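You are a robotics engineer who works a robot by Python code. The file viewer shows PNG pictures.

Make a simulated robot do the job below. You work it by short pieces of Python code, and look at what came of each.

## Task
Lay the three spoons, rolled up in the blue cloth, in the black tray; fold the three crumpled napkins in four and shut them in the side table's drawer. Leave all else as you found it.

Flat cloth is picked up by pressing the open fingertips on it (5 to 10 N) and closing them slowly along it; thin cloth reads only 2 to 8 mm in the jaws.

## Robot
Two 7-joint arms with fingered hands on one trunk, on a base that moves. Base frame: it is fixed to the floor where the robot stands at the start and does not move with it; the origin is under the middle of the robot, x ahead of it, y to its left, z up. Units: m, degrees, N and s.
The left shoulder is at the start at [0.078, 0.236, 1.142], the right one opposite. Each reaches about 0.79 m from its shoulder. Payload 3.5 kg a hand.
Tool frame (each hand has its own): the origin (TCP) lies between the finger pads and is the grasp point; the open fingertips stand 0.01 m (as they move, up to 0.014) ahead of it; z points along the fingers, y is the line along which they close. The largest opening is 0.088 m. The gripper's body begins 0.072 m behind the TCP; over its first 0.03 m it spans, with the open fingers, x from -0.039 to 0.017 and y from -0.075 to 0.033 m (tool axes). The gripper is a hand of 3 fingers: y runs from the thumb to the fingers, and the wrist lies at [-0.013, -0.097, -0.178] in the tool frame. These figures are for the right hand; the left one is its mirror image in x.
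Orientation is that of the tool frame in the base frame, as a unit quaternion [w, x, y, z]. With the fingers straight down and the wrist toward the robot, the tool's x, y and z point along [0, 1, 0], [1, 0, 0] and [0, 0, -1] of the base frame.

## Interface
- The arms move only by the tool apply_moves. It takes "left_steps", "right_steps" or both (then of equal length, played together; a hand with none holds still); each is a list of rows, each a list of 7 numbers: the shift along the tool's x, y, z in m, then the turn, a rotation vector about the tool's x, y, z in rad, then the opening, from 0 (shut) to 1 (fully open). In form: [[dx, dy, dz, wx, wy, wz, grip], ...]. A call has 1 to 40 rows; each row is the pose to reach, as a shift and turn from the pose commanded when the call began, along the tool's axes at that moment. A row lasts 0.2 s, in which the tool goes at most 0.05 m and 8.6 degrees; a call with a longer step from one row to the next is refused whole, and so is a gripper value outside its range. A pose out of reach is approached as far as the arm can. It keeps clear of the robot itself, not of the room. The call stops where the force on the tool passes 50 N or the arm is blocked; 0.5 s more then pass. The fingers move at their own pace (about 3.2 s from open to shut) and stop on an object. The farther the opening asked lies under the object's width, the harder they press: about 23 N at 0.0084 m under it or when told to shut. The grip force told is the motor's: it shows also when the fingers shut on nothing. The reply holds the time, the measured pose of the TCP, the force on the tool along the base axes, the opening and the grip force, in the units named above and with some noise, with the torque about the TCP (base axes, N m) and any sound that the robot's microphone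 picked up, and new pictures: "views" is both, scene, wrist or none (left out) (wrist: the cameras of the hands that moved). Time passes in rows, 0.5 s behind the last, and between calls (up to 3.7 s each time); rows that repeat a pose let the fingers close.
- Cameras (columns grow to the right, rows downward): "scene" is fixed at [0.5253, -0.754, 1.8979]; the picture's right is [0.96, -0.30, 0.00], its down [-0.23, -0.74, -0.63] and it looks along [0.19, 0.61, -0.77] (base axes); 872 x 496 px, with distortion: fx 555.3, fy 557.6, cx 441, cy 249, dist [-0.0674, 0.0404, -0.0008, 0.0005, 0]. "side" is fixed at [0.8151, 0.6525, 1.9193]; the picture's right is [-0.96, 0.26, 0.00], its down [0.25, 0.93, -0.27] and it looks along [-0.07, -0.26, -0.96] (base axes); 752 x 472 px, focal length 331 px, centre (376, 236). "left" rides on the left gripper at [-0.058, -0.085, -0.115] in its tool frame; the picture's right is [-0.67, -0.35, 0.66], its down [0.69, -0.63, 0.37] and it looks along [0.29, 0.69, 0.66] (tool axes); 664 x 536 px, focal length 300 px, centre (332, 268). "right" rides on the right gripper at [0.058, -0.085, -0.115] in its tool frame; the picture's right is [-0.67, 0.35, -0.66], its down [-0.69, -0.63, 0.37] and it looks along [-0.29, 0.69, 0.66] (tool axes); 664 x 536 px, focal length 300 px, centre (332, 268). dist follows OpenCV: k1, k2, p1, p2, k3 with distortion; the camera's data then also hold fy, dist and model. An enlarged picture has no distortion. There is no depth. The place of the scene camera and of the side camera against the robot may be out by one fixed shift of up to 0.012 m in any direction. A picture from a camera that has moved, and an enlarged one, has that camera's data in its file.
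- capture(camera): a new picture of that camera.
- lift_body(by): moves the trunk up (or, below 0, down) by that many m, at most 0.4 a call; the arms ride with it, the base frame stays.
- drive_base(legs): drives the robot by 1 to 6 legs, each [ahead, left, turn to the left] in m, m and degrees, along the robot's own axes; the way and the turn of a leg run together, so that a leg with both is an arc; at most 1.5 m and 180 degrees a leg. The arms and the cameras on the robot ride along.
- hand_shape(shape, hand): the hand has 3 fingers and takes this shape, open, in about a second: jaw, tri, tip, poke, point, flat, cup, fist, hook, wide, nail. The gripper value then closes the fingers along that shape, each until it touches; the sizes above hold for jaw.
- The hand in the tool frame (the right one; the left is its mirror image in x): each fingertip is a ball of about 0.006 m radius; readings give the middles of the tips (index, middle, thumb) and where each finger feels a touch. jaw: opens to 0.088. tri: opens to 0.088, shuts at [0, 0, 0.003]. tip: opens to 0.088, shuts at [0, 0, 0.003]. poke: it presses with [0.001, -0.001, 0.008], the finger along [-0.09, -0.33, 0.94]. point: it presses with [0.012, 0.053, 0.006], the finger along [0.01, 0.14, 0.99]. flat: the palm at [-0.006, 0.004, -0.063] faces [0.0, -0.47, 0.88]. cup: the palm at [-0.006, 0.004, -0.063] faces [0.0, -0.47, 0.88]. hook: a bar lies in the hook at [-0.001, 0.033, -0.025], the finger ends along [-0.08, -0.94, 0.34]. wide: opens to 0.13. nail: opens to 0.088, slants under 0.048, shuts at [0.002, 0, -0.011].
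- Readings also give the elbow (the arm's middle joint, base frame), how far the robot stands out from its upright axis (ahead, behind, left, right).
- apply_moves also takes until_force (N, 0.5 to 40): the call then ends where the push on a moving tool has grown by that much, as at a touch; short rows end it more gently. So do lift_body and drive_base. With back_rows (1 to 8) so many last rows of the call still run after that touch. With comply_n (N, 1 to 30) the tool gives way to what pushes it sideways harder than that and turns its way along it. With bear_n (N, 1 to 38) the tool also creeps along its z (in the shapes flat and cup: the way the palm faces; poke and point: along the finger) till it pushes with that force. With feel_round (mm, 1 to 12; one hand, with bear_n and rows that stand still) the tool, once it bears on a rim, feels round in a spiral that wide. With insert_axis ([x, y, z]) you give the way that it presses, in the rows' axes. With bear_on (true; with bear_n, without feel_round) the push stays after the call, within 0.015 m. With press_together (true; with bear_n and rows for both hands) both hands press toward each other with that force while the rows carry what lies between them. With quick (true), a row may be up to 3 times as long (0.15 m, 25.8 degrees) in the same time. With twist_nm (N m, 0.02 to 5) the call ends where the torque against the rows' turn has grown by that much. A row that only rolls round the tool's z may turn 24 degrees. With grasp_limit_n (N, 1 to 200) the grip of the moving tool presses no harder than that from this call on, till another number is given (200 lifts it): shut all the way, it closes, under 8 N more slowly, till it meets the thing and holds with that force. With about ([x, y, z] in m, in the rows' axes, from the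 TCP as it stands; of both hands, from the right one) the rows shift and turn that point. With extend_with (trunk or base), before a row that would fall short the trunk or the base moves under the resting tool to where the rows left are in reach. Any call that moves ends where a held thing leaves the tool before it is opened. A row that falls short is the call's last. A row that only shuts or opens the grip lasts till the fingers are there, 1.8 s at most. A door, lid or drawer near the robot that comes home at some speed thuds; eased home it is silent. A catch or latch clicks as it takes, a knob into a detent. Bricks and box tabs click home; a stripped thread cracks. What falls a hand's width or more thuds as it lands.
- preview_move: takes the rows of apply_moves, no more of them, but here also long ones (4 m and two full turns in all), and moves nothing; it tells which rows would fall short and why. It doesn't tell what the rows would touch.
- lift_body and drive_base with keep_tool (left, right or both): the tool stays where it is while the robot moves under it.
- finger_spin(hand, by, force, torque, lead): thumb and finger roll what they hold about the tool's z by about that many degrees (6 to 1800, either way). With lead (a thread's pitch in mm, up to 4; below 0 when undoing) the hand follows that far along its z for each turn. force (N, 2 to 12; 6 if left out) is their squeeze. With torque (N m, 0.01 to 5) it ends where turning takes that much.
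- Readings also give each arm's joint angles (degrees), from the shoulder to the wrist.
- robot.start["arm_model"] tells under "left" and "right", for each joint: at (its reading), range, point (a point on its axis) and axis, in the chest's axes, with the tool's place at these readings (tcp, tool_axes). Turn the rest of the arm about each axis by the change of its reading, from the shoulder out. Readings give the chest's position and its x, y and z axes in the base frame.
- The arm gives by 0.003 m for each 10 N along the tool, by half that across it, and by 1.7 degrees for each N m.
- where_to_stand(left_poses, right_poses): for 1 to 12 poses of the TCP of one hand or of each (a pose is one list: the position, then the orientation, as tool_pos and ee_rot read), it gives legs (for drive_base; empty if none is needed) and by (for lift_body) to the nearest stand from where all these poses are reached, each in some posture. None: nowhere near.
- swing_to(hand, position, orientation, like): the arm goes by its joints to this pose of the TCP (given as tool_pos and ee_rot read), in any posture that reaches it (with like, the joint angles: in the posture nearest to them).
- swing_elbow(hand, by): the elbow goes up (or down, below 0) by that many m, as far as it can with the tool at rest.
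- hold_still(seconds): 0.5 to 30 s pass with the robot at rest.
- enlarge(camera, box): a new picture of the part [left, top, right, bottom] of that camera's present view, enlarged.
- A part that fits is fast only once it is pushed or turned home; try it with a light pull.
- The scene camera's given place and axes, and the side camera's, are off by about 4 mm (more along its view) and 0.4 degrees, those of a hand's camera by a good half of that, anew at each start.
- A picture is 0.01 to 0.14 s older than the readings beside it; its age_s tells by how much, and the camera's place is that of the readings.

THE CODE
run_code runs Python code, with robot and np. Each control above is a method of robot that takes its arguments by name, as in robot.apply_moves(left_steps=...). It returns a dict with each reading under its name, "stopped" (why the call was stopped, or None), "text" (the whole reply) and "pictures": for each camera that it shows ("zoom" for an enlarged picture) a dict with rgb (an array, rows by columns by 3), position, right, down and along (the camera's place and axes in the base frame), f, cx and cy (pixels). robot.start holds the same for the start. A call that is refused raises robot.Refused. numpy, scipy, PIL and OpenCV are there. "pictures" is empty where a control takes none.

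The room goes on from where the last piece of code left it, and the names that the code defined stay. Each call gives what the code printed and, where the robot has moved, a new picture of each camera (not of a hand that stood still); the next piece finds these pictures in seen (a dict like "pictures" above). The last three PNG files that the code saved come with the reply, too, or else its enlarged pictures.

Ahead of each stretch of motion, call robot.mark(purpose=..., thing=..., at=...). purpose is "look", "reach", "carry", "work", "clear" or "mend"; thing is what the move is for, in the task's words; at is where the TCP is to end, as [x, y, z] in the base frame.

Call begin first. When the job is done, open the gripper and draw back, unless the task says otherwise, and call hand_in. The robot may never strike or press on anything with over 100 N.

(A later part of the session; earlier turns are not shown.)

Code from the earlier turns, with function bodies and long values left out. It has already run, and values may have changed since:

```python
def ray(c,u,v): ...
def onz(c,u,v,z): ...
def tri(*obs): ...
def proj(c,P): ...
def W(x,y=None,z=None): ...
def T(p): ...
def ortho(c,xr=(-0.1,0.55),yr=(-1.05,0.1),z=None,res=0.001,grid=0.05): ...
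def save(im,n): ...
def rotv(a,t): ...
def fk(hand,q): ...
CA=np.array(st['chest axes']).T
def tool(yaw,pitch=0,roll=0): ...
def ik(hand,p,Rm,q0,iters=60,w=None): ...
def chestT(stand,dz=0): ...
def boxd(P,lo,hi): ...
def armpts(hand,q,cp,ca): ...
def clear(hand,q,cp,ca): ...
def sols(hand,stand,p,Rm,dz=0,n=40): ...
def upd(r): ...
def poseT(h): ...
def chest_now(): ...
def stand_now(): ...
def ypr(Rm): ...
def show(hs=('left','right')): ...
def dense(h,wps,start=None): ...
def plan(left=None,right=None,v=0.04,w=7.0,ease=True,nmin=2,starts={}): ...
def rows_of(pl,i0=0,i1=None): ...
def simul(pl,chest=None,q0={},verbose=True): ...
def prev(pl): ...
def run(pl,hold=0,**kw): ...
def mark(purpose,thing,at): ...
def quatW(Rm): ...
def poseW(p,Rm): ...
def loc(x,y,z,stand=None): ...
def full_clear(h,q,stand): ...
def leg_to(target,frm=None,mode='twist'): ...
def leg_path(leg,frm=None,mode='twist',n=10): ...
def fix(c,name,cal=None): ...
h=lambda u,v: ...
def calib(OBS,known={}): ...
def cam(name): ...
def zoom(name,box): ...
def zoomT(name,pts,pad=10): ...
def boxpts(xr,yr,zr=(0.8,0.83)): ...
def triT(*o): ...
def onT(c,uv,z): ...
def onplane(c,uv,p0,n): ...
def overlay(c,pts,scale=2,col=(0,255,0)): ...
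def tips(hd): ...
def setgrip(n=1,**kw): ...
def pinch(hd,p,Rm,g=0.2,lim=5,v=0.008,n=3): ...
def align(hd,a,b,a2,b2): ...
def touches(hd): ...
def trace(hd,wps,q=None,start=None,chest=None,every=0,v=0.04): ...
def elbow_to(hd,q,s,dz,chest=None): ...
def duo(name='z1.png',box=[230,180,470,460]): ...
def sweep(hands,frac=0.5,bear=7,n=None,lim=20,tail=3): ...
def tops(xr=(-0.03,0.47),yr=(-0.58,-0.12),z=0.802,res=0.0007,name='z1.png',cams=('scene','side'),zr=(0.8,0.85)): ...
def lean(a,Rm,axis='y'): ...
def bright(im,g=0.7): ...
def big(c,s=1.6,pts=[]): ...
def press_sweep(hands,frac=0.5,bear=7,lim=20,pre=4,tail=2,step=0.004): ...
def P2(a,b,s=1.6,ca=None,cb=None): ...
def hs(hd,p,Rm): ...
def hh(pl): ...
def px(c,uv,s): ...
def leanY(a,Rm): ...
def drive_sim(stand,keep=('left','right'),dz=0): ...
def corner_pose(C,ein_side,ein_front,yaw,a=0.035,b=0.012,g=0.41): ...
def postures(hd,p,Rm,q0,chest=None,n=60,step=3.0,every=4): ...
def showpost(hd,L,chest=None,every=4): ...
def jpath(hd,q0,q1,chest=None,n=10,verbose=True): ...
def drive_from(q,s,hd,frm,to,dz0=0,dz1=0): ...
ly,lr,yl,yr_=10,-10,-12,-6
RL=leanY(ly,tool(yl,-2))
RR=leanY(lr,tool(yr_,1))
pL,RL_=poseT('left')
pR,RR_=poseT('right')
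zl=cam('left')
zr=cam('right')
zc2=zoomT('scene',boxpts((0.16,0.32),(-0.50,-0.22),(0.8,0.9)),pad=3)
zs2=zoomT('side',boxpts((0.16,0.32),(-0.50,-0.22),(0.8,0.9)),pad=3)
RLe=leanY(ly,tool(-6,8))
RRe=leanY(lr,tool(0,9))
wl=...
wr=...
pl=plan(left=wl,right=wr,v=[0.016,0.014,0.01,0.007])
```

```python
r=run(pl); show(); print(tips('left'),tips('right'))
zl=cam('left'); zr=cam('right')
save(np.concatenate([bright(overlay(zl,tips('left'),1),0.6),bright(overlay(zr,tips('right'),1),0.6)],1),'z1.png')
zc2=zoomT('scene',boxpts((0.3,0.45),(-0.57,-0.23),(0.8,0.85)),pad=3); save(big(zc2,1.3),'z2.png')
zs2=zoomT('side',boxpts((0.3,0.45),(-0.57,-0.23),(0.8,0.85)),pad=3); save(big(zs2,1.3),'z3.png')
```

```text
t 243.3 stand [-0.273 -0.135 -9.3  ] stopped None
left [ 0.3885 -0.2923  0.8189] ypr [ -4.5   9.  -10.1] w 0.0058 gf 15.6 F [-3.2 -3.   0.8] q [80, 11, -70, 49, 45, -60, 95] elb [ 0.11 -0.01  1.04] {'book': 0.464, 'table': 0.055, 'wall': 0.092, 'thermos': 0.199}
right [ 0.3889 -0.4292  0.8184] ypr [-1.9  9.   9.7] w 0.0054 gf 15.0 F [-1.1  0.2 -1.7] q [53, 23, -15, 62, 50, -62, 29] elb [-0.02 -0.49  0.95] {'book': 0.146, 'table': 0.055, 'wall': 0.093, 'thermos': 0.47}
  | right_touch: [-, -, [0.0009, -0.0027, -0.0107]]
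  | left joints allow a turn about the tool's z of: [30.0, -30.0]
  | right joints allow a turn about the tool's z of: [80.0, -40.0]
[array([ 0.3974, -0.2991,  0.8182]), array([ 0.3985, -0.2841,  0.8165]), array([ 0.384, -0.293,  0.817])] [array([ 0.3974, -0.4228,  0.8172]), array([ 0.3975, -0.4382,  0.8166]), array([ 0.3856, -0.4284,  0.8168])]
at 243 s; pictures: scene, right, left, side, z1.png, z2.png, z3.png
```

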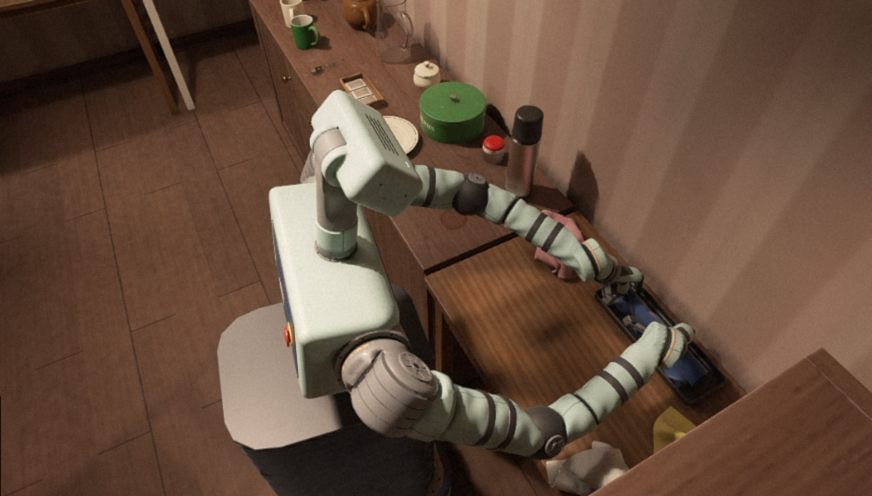

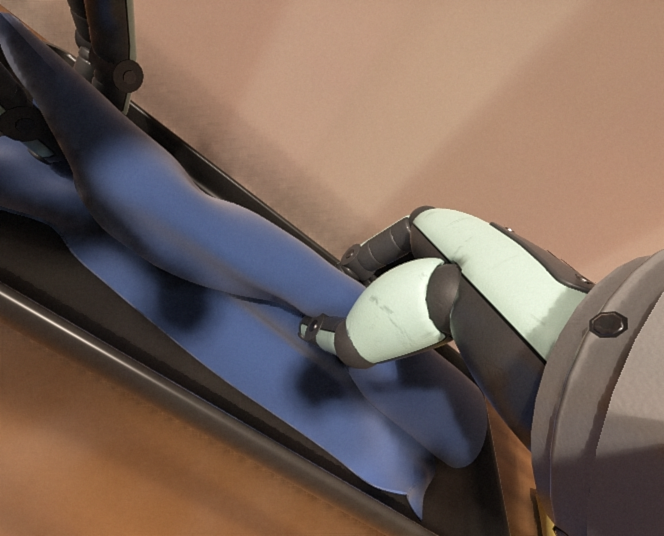

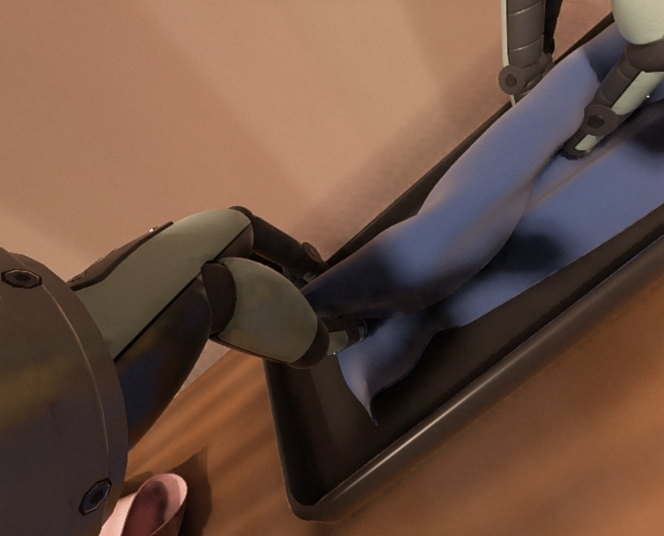

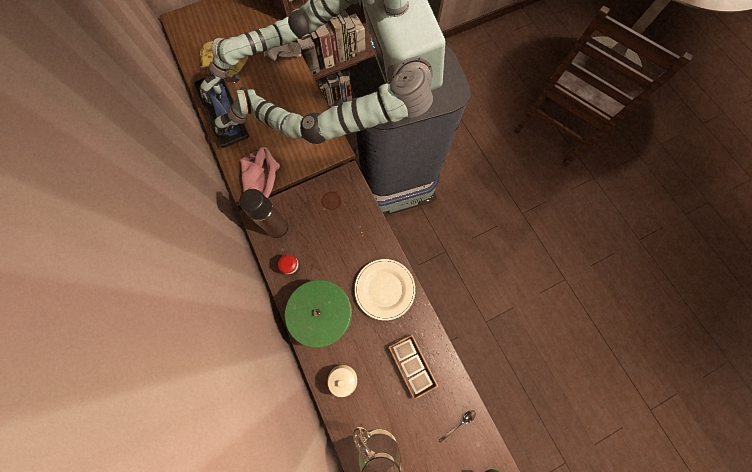

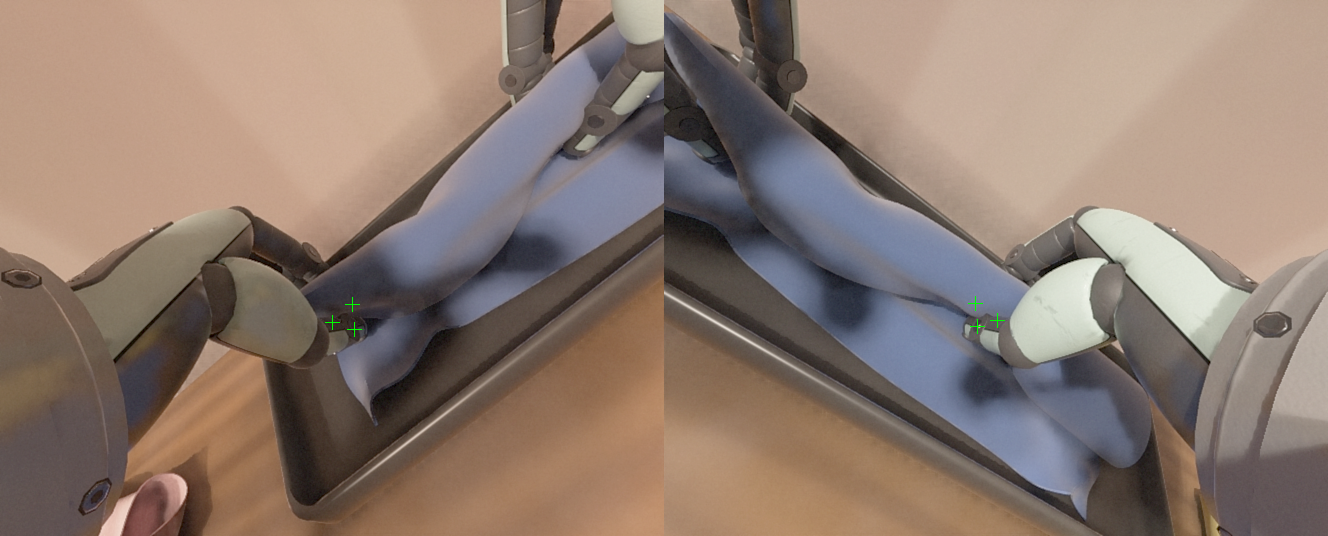

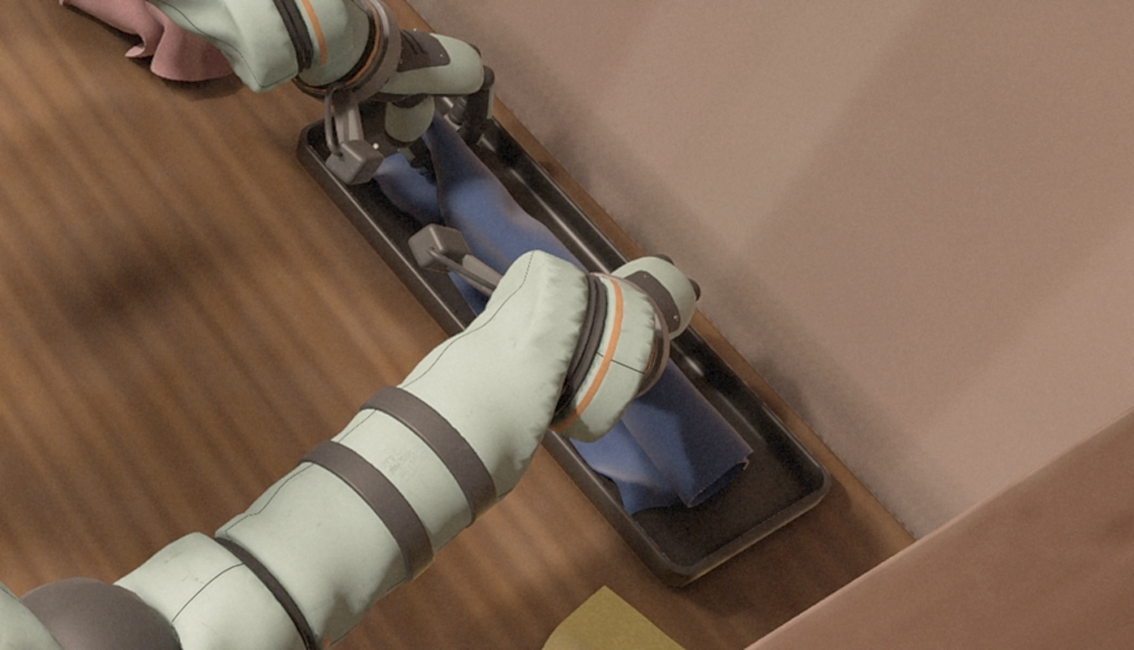

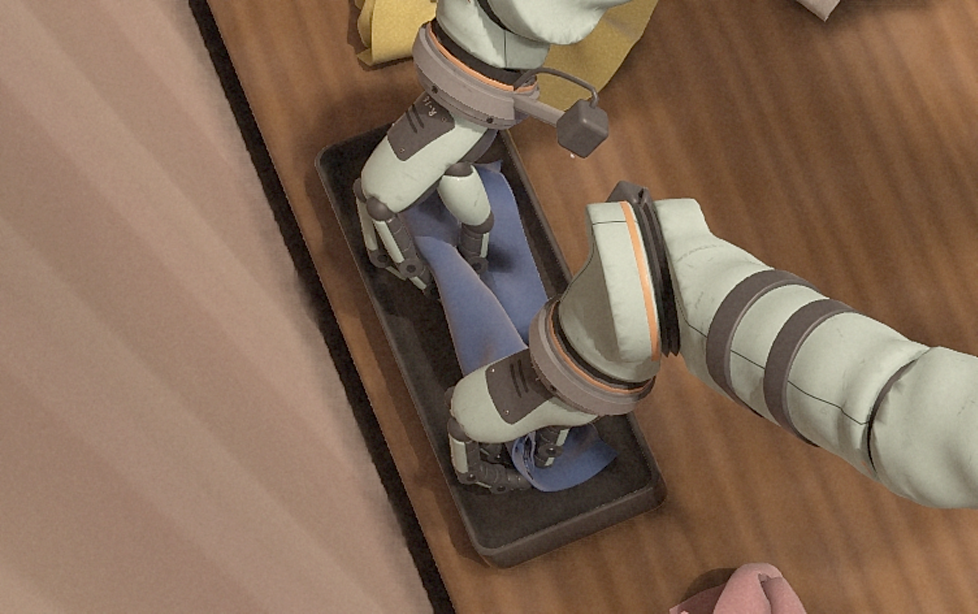

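```python
pL,RL_=poseT('left'); pR,RR_=poseT('right')
mark('clear','spoons rolled in the blue cloth',pR+[-0.05,0,0.09])
pl=plan(left=[(pL+[-0.001,0,-0.0015],RL_,0.2),(pL+[-0.002,0,-0.001],RL_,0.42)],right=[(pR+[-0.001,0,-0.0015],RR_,0.2),(pR+[-0.002,0,-0.001],RR_,0.42)],v=[0.0006,0.0004],ease=False)
r=run(pl,hold=1)
pl=plan(left=[(pL+[-0.002,0,0.014],RL_,0.52),(pL+[-0.004,0.002,0.045],RL_,0.6),((0.33,-0.24,0.915),leanY(5,tool(-15,8)),0.55)],right=[(pR+[-0.002,0,0.014],RR_,0.52),(pR+[-0.004,-0.002,0.045],RR_,0.6),((0.32,-0.44,0.915),leanY(-5,tool(-5,8)),0.55)],v=[0.005,0.012,0.03]); hh(pl); simul(pl)
r=run(pl); show()
zl=cam('left'); zr=cam('right')
save(np.concatenate([bright(overlay(zl,tips('left'),1),0.6),bright(overlay(zr,tips('right'),1),0.6)],1),'z1.png')
zc2=zoomT('scene',boxpts((0.3,0.45),(-0.57,-0.23),(0.8,0.85)),pad=3); save(big(zc2,1.3),'z2.png')
zs2=zoomT('side',boxpts((0.3,0.45),(-0.57,-0.23),(0.8,0.85)),pad=3); save(big(zs2,1.3),'z3.png')
```

```text
hand-hand 0.023 lowest body {'left': 0.826, 'right': 0.825}
left rows 10 bad [] {'book': 0.464, 'table': 0.054, 'wall': 0.09, 'thermos': 0.145} q end [ 80.  31. -65.  86.  58. -82.  96.] elb [0.13 0.09 1.07] max dq 11.0
right rows 10 bad [] {'book': 0.113, 'table': 0.053, 'wall': 0.092, 'thermos': 0.471} q end [ 48.  29. -11.  91.  55. -94.  52.] elb [-0.05 -0.52  0.95] max dq 9.0
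t 248.7 stand [-0.273 -0.135 -9.3  ] stopped None
left [ 0.3296 -0.2396  0.9118] ypr [-14.3   9.2  -4.6] w 0.0486 gf 0.1 F [-1.6 -0.7 -1.6] q [81, 32, -68, 88, 58, -82, 98] elb [0.13 0.09 1.08] {'book': 0.475, 'table': 0.149, 'wall': 0.149, 'thermos': 0.142}
right [ 0.3204 -0.441   0.9125] ypr [-5.5  7.4  5.2] w 0.0486 gf 0.2 F [ 0.1 -0.9 -0.9] q [48, 29, -11, 93, 55, -94, 52] elb [-0.05 -0.52  0.94] {'book': 0.112, 'table': 0.09, 'wall': 0.16, 'thermos': 0.48}
  | left joints allow a turn about the tool's z of: [110.0, -70.0]
  | right joints allow a turn about the tool's z of: [120.0, -100.0]
at 249 s; pictures: scene, right, left, side, z1.png, z2.png, z3.png
```

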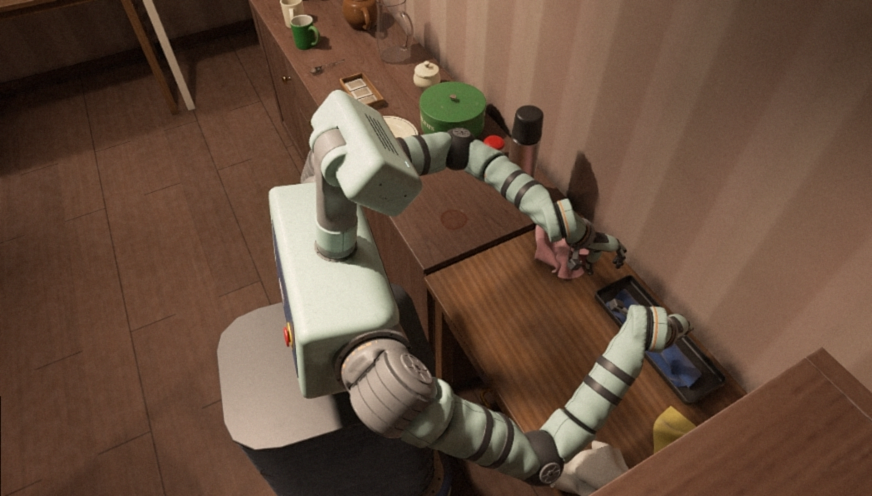

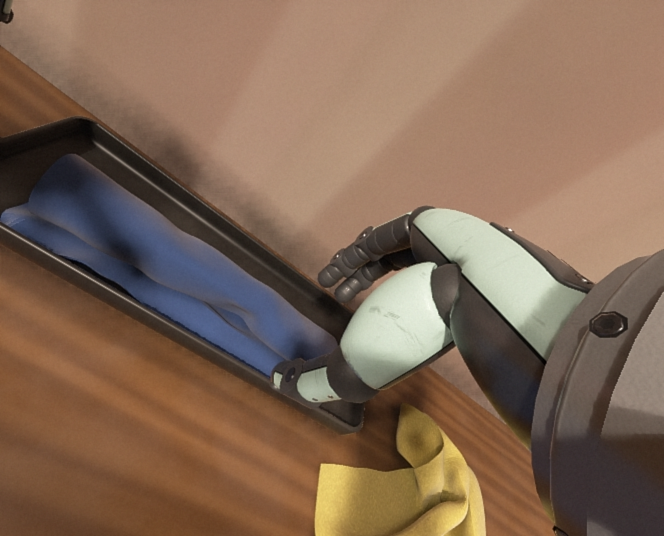

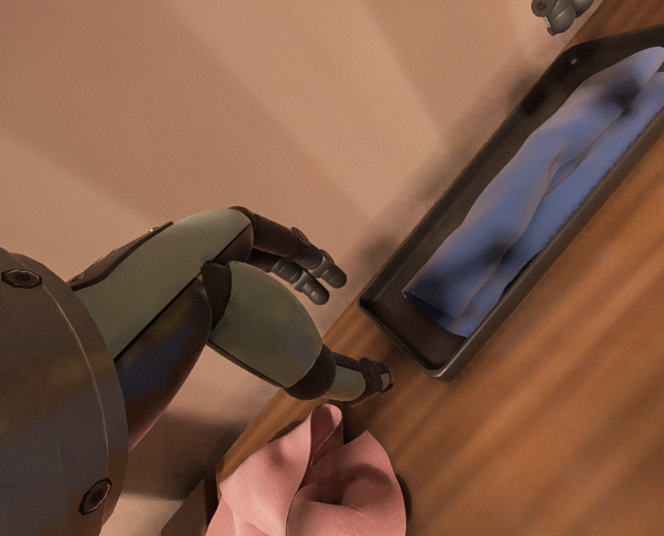

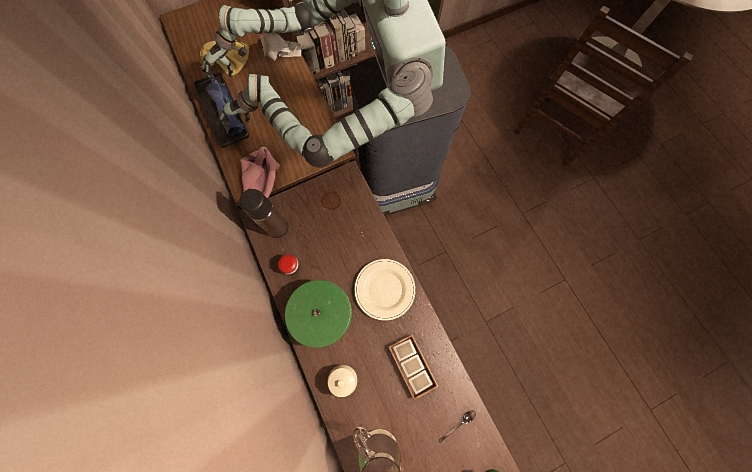

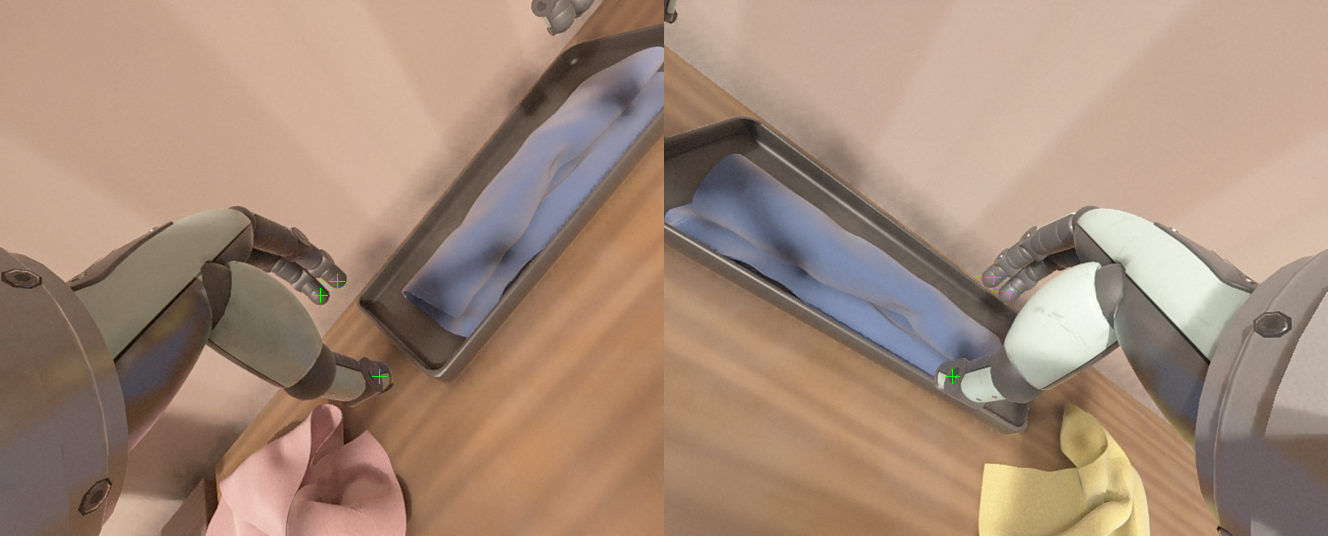

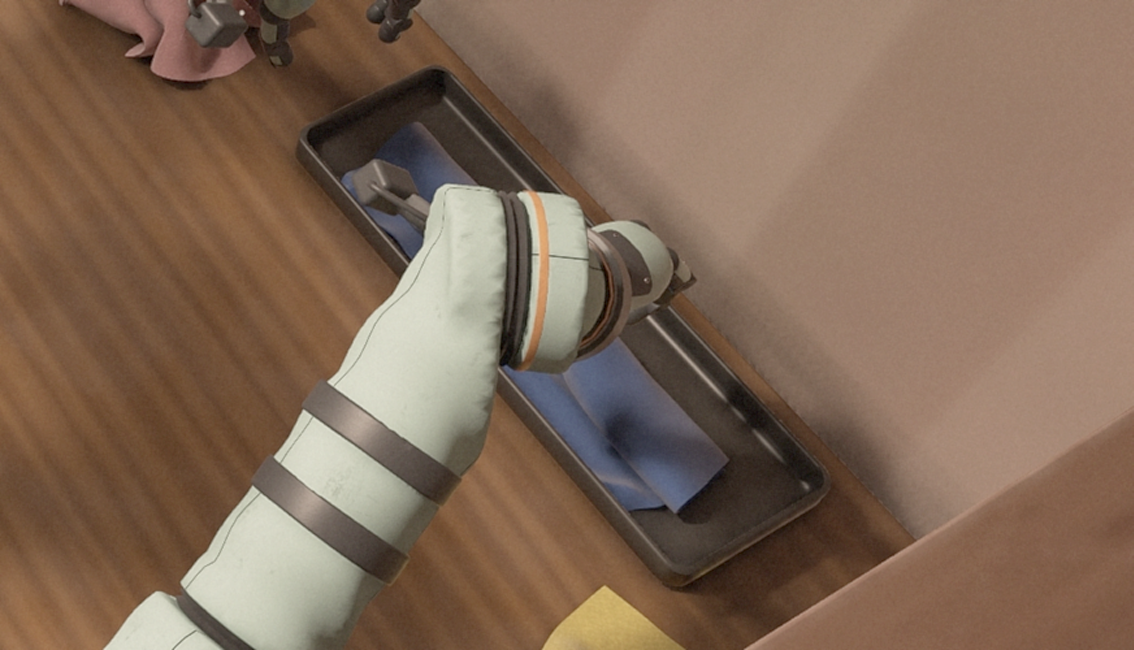

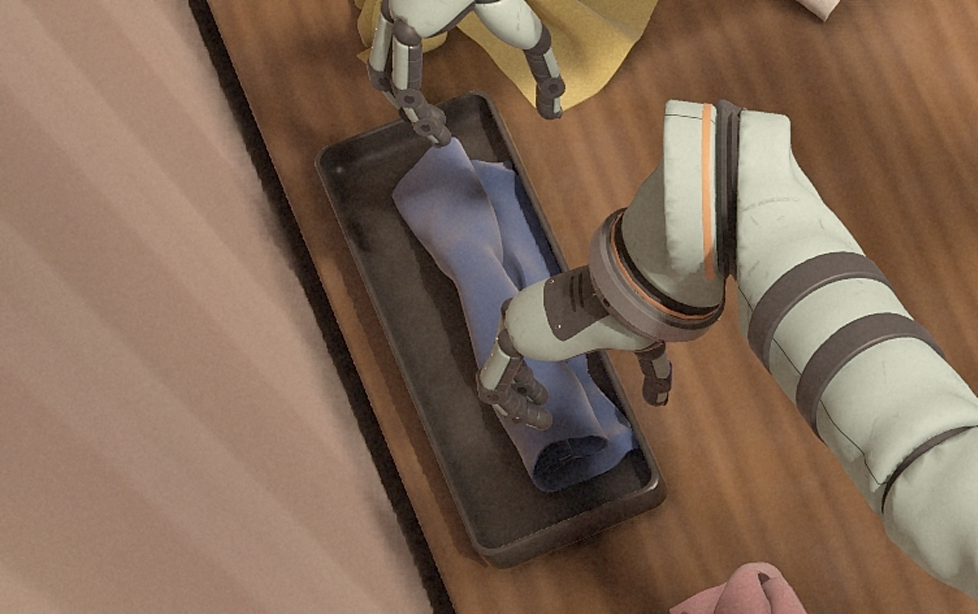

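```python
a=zoom('right',[0,130,380,440]); b=zoom('left',[380,30,664,360])
save(np.concatenate([bright(a['rgb'],0.6),bright(b['rgb'],0.6)],1),'z1.png')
e1=zoomT('side',boxpts((0.35,0.42),(-0.31,-0.26),(0.8,0.84)),pad=2); save(bright(e1['rgb'],0.4),'z2.png')
```

```text
at 249 s; pictures: z1.png, z2.png
```

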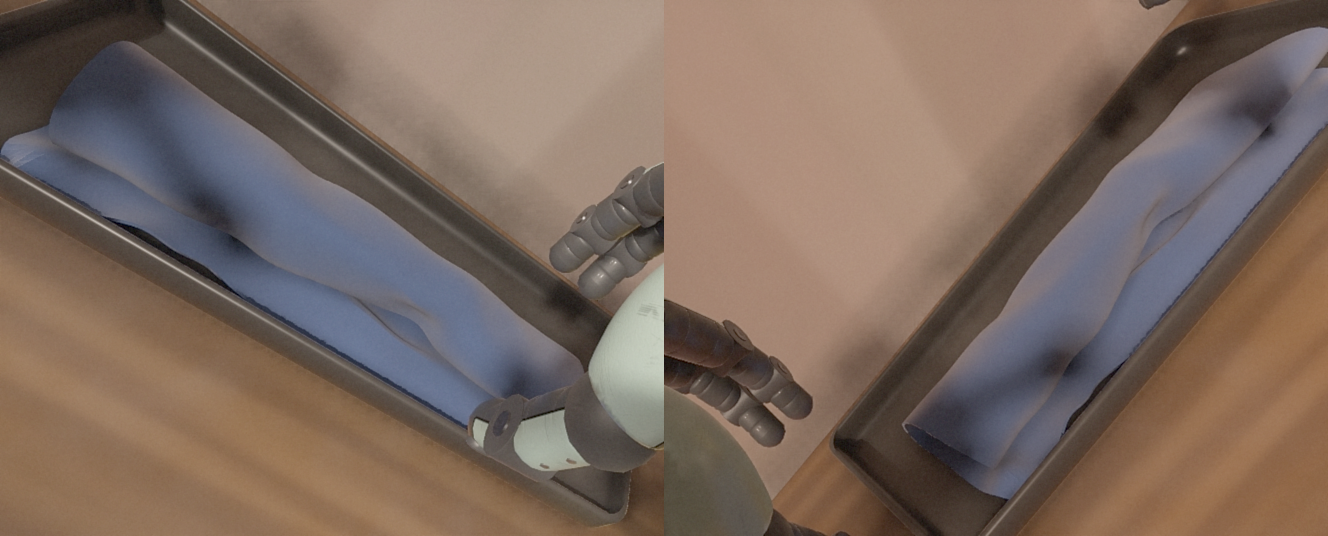

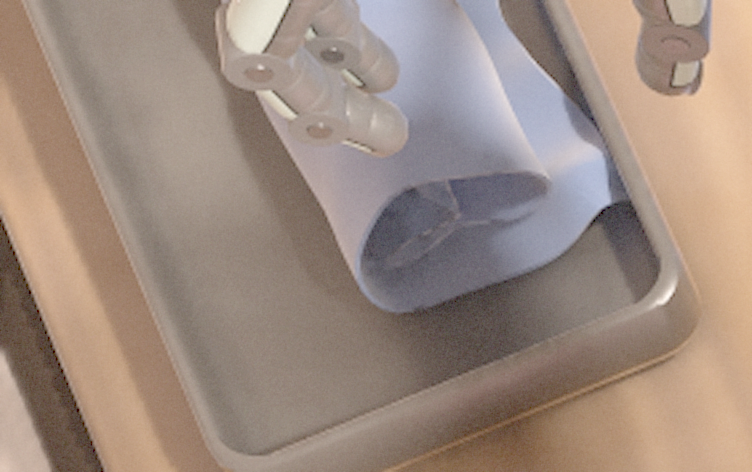

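```python
NB={'pink':((0.26,0.44),(-0.19,0.05)),'white':((0,0.15),(-0.68,-0.5)),'yellow':((0.17,0.4),(-0.73,-0.53))}
Z={}
for k,(xr,yr) in NB.items():
    Z[k]=[zoomT(c,boxpts(xr,yr,(0.8,0.85)),pad=2) for c in ('scene','side')]
def side_by_side(ims):
    H=max(i.shape[0] for i in ims); return np.concatenate([np.pad(i,((0,H-i.shape[0]),(0,0),(0,0))) for i in ims],1)
for i,k in enumerate(NB): save(side_by_side([bright(c['rgb'],0.75) for c in Z[k]]),'z%d.png'%(i+1))
```

```text
at 249 s; pictures: z1.png, z2.png, z3.png
```

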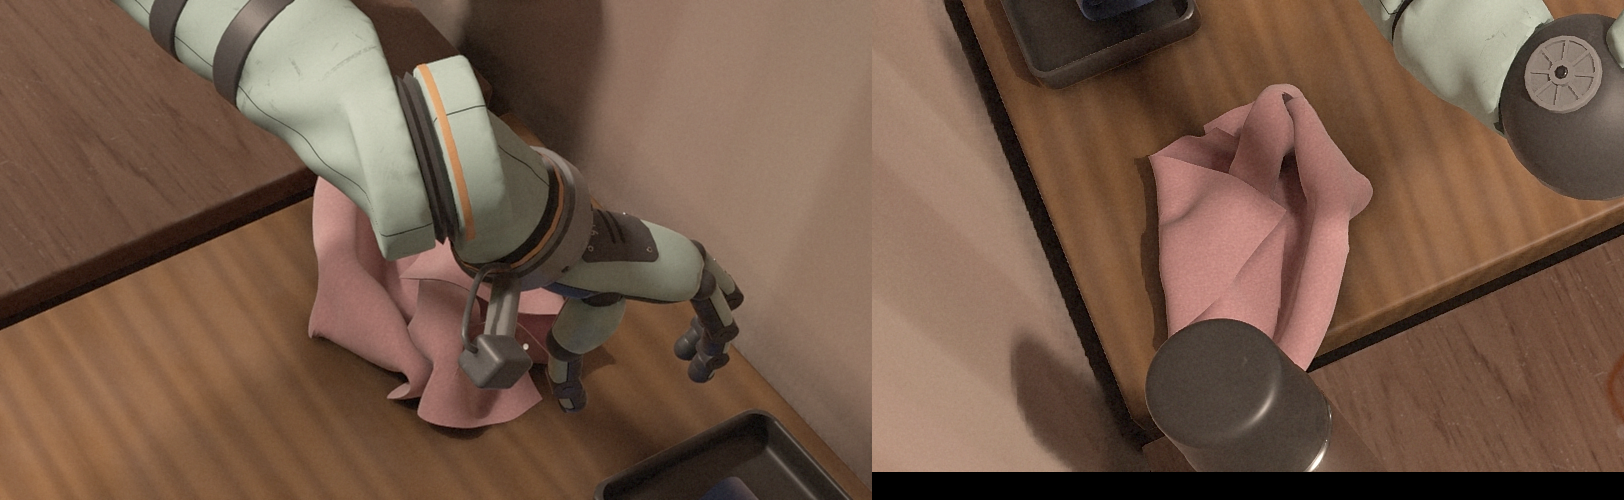

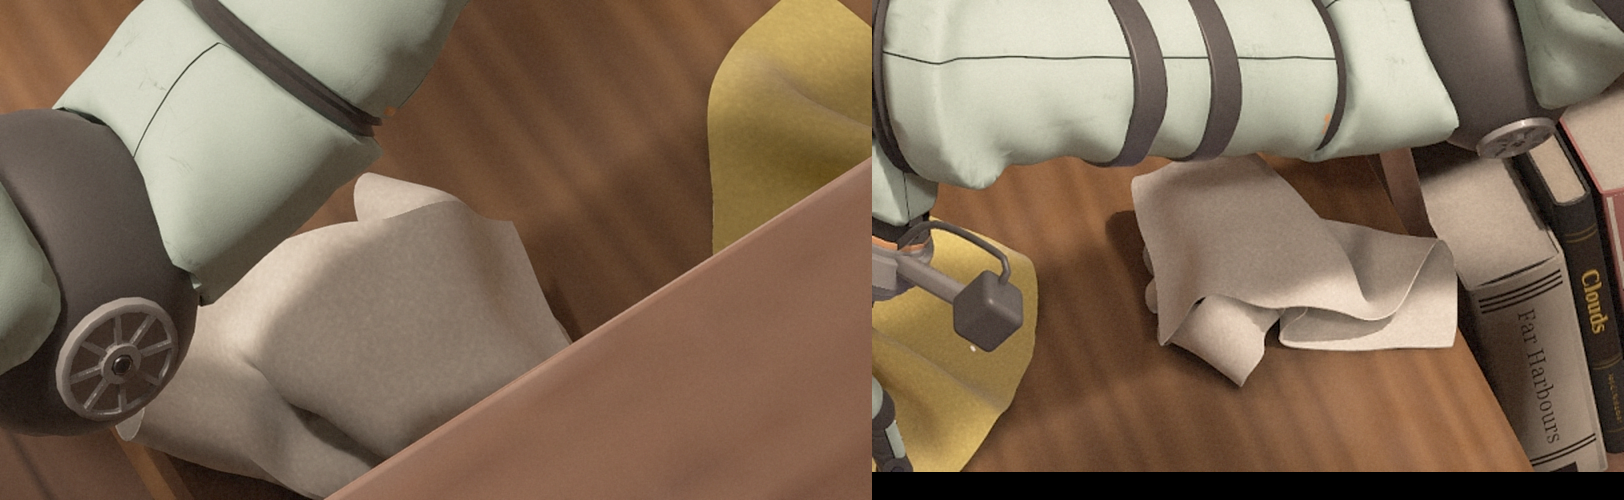

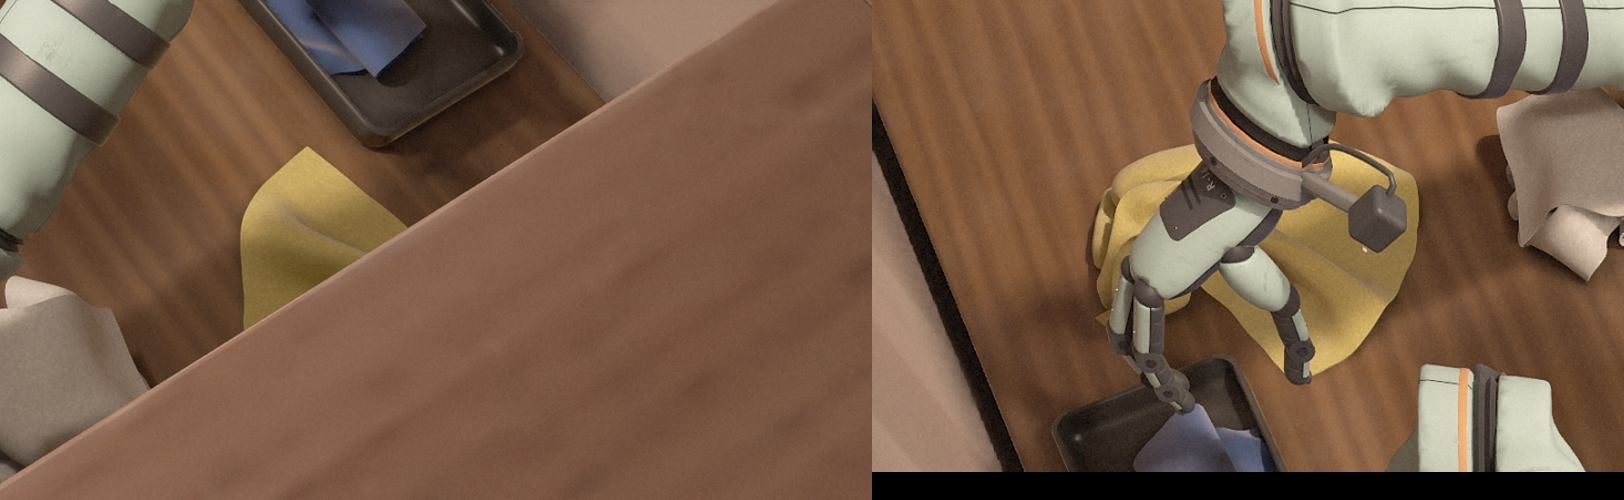

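```python
zy=zoom('right',[280,380,520,536]); save(bright(overlay(zy,[],1.3),0.7),'z1.png')
cs=Z['yellow'][0]
A=onT(cs,(307,148),0.802); print(A, onT(cs,(240,215),0.803), onT(cs,(408,226),0.803), onT(cs,(275,175),0.802))
cr=cam('right'); print(triT((cs,307,148),(cr,320,463)))
for yaw in (-60,-80,-100):
    q,s=trace('right',[((0.30,-0.52,0.87),tool(yaw*.6,3),0.45),((0.295,-0.555,0.84),tool(yaw,0),0.41),((0.295,-0.555,0.812),tool(yaw,0),0.41)])
    q,s=trace('right',[((0.29,-0.555,0.9),tool(yaw,0),0),((0.22,-0.42,1.1),tool(yaw*.5,5),0),((0.17,-0.3,1.18),tool(10,10),0)],q,s)
```

```text
[ 0.2986 -0.541   0.802 ] [ 0.2399 -0.5525  0.803 ] [ 0.3148 -0.5996  0.803 ] [ 0.2725 -0.5443  0.802 ]
(array([ 0.3027, -0.5402,  0.7965]), [0.0007, 0.0007])
right book 0.111 elbow-table 0.083 bad 0 q [  47.   22.   -8.   73.   29. -109.   96.] elb [-0.05 -0.49  0.93]
right book 0.143 elbow-table 0.083 bad 6 q [ 109.  -21.   57.  126.   16. -162.   22.] elb [ 0.03 -0.23  1.16]
right book 0.112 elbow-table 0.084 bad 0 q [  53.   16.   -3.   62.   22. -119.  115.] elb [-0.02 -0.46  0.94]
right book 0.177 elbow-table 0.09 bad 7 q [ 109.  -21.   57.  126.   16. -162.   22.] elb [ 0.03 -0.23  1.16]
right book 0.112 elbow-table 0.083 bad 0 q [  62.   12.    5.   46.   16. -125.  134.] elb [ 0.01 -0.43  0.98]
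right book 0.207 elbow-table 0.122 bad 8 q [ 109.  -21.   57.  126.   16. -162.   22.] elb [ 0.03 -0.23  1.16]
at 249 s; pictures: z1.png
```

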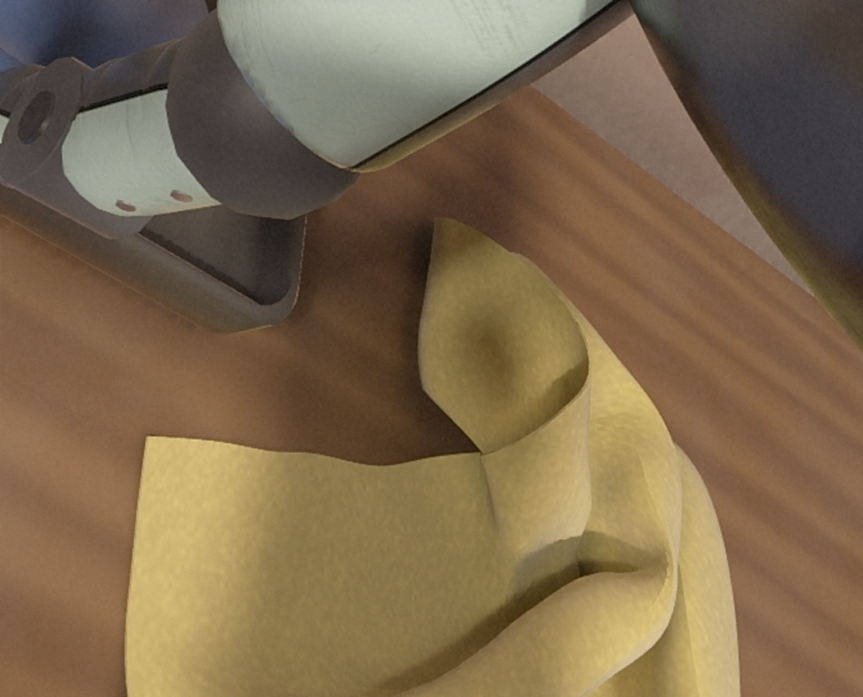

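```python
print(onT(cr,(320,463),0.802), CA)
A=np.array([0.299,-0.541])
q0,s0=trace('right',[((0.30,-0.52,0.87),tool(-55,3),0.45),((0.295,-0.553,0.84),tool(-95,0),0.41),((0.295,-0.553,0.812),tool(-95,0),0.41)])
st=stand_now()
for dz in (0.0,0.12,0.2):
  for pt in (15,35,55):
    q,s=trace('right',[((0.29,-0.553,0.86),tool(-90,0),0),((0.24,-0.45,0.95),tool(-45,pt*.4),0),((0.19,-0.35,1.0),tool(0,pt*.7),0)],q0,s0)
    print(dz,pt,end=' ')
    q,s=trace('right',[((0.17,-0.32,1.17),tool(10,pt),0)],q,(s[0]+[0,0,dz],s[1]),chestT(st,dz))
```

```text
[ 0.3015 -0.5367  0.802 ] [[ 0.9875  0.      0.1577]
 [ 0.0002  1.     -0.0011]
 [-0.1577  0.0011  0.9875]]
right book 0.112 elbow-table 0.083 bad 0 q [  59.   12.    3.   51.   17. -124.  129.] elb [ 0.01 -0.44  0.97]
right book 0.196 elbow-table 0.056 bad 0 q [  44.    2.   -2.  129.   64. -151.   70.] elb [-0.05 -0.4   0.9 ]
0.0 15 right book 0.119 elbow-table 0.054 bad 0 q [  76.   37.  -12.  126.  120. -158.  113.] elb [ 0.03 -0.53  1.09]
right book 0.126 elbow-table 0.062 bad 0 q [  38.   25.  -16.  136.   50. -118.   71.] elb [-0.09 -0.51  0.9 ]
0.0 35 right book 0.127 elbow-table 0.079 bad 0 q [  63.   23.   -4.  139.   84. -145.   87.] elb [ 0.01 -0.48  1.  ]
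right book 0.054 elbow-table 0.065 bad 0 q [ 36.  43. -30. 140.  27. -94.  81.] elb [-0.12 -0.58  0.94]
0.0 55 right book 0.053 elbow-table 0.11 bad 6 q [  49.   33.  -11.  142.   45. -102.   68.] elb [-0.05 -0.54  0.96]
right book 0.196 elbow-table 0.056 bad 0 q [  44.    2.   -2.  129.   64. -151.   70.] elb [-0.05 -0.4   0.9 ]
0.12 15 right book 0.196 elbow-table 0.167 bad 1 q [  50.   12.   -6.  135.   92. -162.   90.] elb [-0.02 -0.44  1.05]
right book 0.126 elbow-table 0.062 bad 0 q [  38.   25.  -16.  136.   50. -118.   71.] elb [-0.09 -0.51  0.9 ]
0.12 35 right book 0.121 elbow-table 0.185 bad 2 q [  38.   26.  -14.  142.   50. -110.   64.] elb [-0.09 -0.51  1.03]
right book 0.054 elbow-table 0.065 bad 0 q [ 36.  43. -30. 140.  27. -94.  81.] elb [-0.12 -0.58  0.94]
0.12 55 right book 0.049 elbow-table 0.227 bad 4 q [ 28.  41. -27. 142.  11. -71.  69.] elb [-0.15 -0.58  1.04]
right book 0.196 elbow-table 0.056 bad 0 q [  44.    2.   -2.  129.   64. -151.   70.] elb [-0.05 -0.4   0.9 ]
0.2 15 right book 0.207 elbow-table 0.233 bad 0 q [  34.    9.  -10.  135.   59. -130.   58.] elb [-0.1  -0.43  1.07]
right book 0.126 elbow-table 0.062 bad 0 q [  38.   25.  -16.  136.   50. -118.   71.] elb [-0.09 -0.51  0.9 ]
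0.2 35 right book 0.096 elbow-table 0.261 bad 0 q [ 25.  33. -24. 141.  30. -85.  59.] elb [-0.16 -0.54  1.09]
right book 0.054 elbow-table 0.065 bad 0 q [ 36.  43. -30. 140.  27. -94.  81.] elb [-0.12 -0.58  0.94]
0.2 55 right book 0.04 elbow-table 0.305 bad 0 q [ 22.  47. -39. 139. -15. -59.  84.] elb [-0.19 -0.59  1.12]
at 249 s; pictures: none, as the robot has not moved
```

```python
def cpinch(C,bis,yaw,depth=0.036,g=0.41,side=0.0):
    """TCP xy for a corner pinch: fingers land `depth` in along yaw from a point just inside the corner"""
    d=np.array([np.cos(np.radians(yaw)),np.sin(np.radians(yaw))]); b=np.array([np.cos(np.radians(bis)),np.sin(np.radians(bis))])
    f=np.array(C[:2])+b*0.003+d*depth+side*np.array([-d[1],d[0]])
    return f-d*(0.006+0.044*g)
yw=-108
P=cpinch(A,-124,yw); print(P)
wr=[((0.305,-0.50,0.89),tool(-50,4),0.48),((P[0],P[1]+0.004,0.852),tool(-98,0),0.41),((*P,0.84),tool(yw,0),0.41)]
wl=[((0.26,-0.17,0.93),leanY(25,tool(-15,8)),0.55),((0.19,-0.11,0.94),leanY(45,tool(-15,8)),0.5),((0.17,-0.10,0.94),leanY(50,tool(-15,8)),0.5)]
pl=plan(left=wl,right=wr); hh(pl); simul(pl)
mark('reach','yellow napkin',(*P,0.811))
r=run(pl); show()
zr=zoom('right',[150,150,480,480]); 
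tp=[t-np.array([0,0,0.84-0.8105+0.006]) for t in tips('right')]
save(bright(overlay(zr,tp+[np.array([*A,0.802])],1.3),0.7),'z1.png')
```

```text
[ 0.2936 -0.5549]
hand-hand 0.079 lowest body {'left': 0.917, 'right': 0.851}
left rows 17 bad [] {'book': 0.475, 'table': 0.134, 'wall': 0.146, 'thermos': 0.141} q end [ 31.  68. -44. 139.  14. -46. 126.] elb [-0.02  0.33  1.02] max dq 5.0
right rows 17 bad [] {'book': 0.112, 'table': 0.076, 'wall': 0.075, 'thermos': 0.471} q end [  66.   11.   11.   43.   15. -133.  142.] elb [ 0.03 -0.43  1.  ] max dq 7.0
t 253.3 stand [-0.273 -0.135 -9.3  ] stopped None
left [ 0.17   -0.1001  0.9391] ypr [ -3.4  16.9 -50.8] w 0.0436 gf 0.0 F [-1.3 -1.  -2.1] q [30, 68, -43, 140, 14, -46, 126] elb [-0.03  0.33  1.02] {'book': 0.633, 'table': 0.134, 'wall': 0.309, 'thermos': 0.21}
right [ 0.294  -0.555   0.8404] ypr [-107.9   -0.     0. ] w 0.0364 gf 0.1 F [-0.3 -0.4 -1.5] q [66, 10, 14, 45, 13, -133, 141] elb [ 0.03 -0.42  0.99] {'book': 0.222, 'table': 0.084, 'wall': 0.077, 'thermos': 0.512}
  | left joints allow a turn about the tool's z of: [300.0, -50.0]
  | right joints allow a turn about the tool's z of: [10.0, -180.0]
at 253 s; pictures: scene, right, left, side, z1.png
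```

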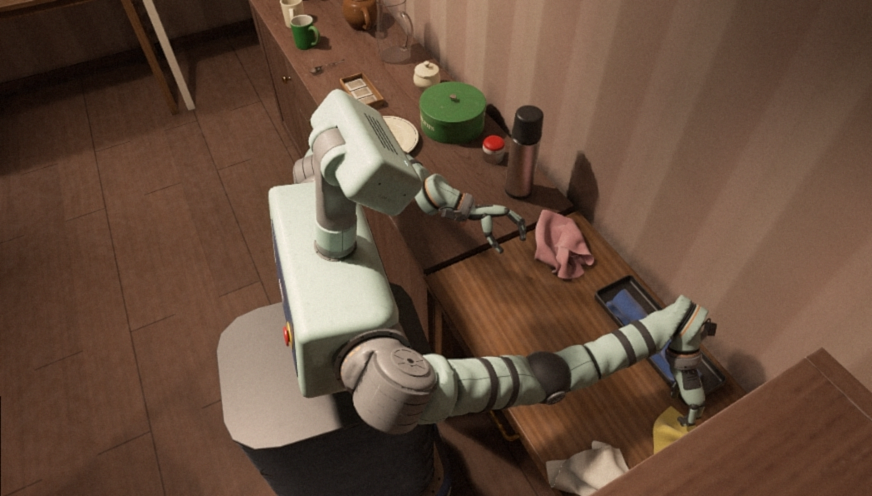

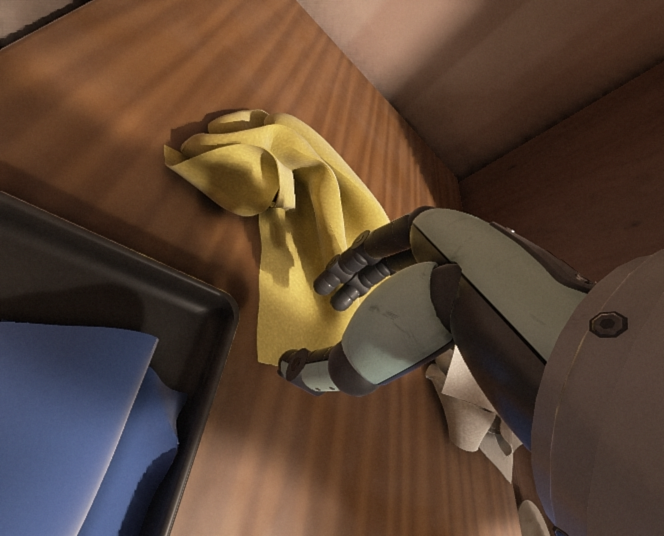

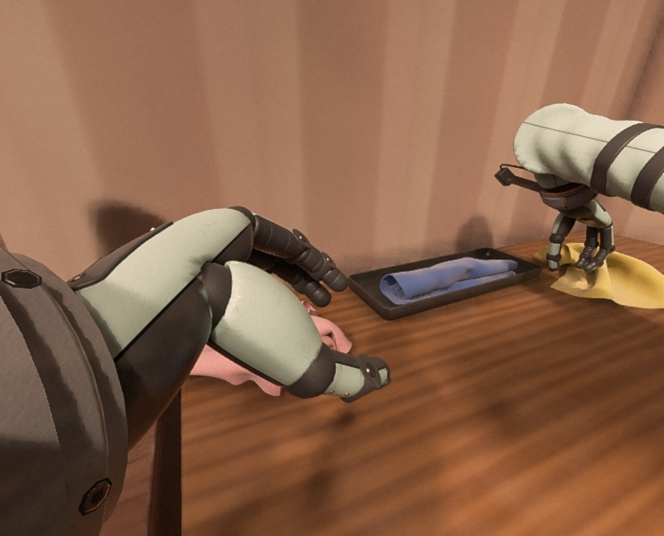

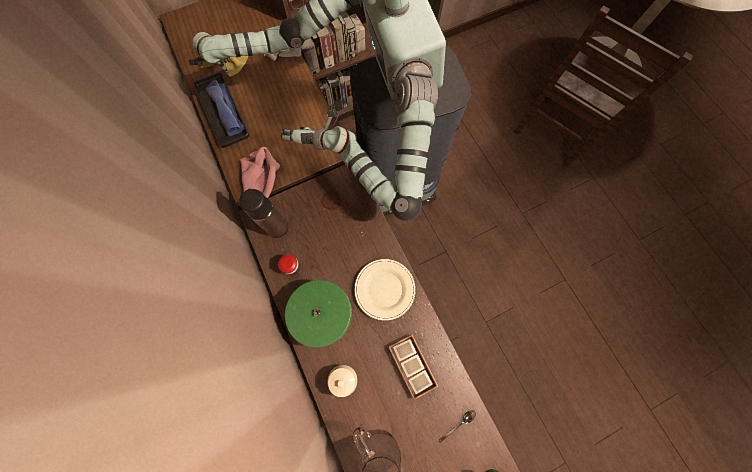

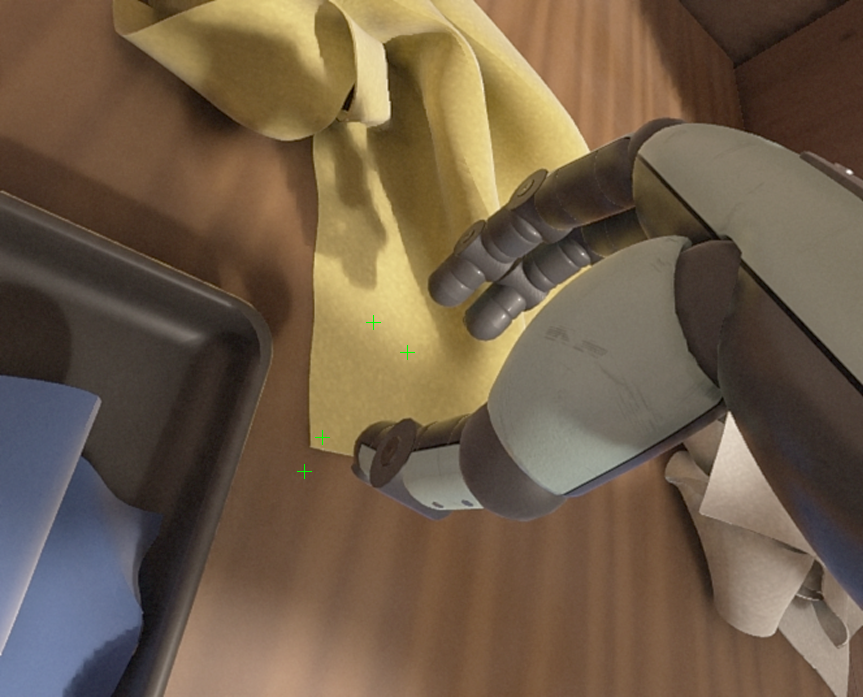

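```python
A=onT(zr,(312/1.3,447/1.3),0.802)[:2]; print(A)
P=cpinch(A,-124,yw,side=-0.001)
pl=plan(right=[((*P,0.8125),tool(yw,0),0.41)],v=0.012)
r=run(pl)
r=press_sweep(['right'],frac=0.5,bear=7,lim=15,pre=3)
show(['right']); print(tips('right'))
zr=zoom('right',[200,200,420,420]); save(bright(overlay(zr,tips('right'),1.2),0.7),'z1.png')
zl=zoom('left',[520,200,664,320]); save(bright(overlay(zl,[],1.2),0.7),'z2.png')
```

```text
[ 0.301  -0.5377]
[('right', array([ 0.2942, -0.5513,  0.8102]), [0.1, -0.8, 5.9])]
t 258.3 stand [-0.273 -0.135 -9.3  ] stopped None
right [ 0.2895 -0.5678  0.809 ] ypr [-107.9    0.1    0.4] w 0.0058 gf 14.8 F [1.  0.6 7.2] q [64, 11, 11, 41, 12, -125, 139] elb [ 0.02 -0.43  0.99] {'book': 0.212, 'table': 0.052, 'wall': 0.082, 'thermos': 0.525}
  | right joints allow a turn about the tool's z of: [10.0, -170.0]
[array([ 0.2936, -0.5745,  0.8073]), array([ 0.2801, -0.5685,  0.8077]), array([ 0.2915, -0.5636,  0.8075])]
at 258 s; pictures: scene, right, side, z1.png, z2.png
```

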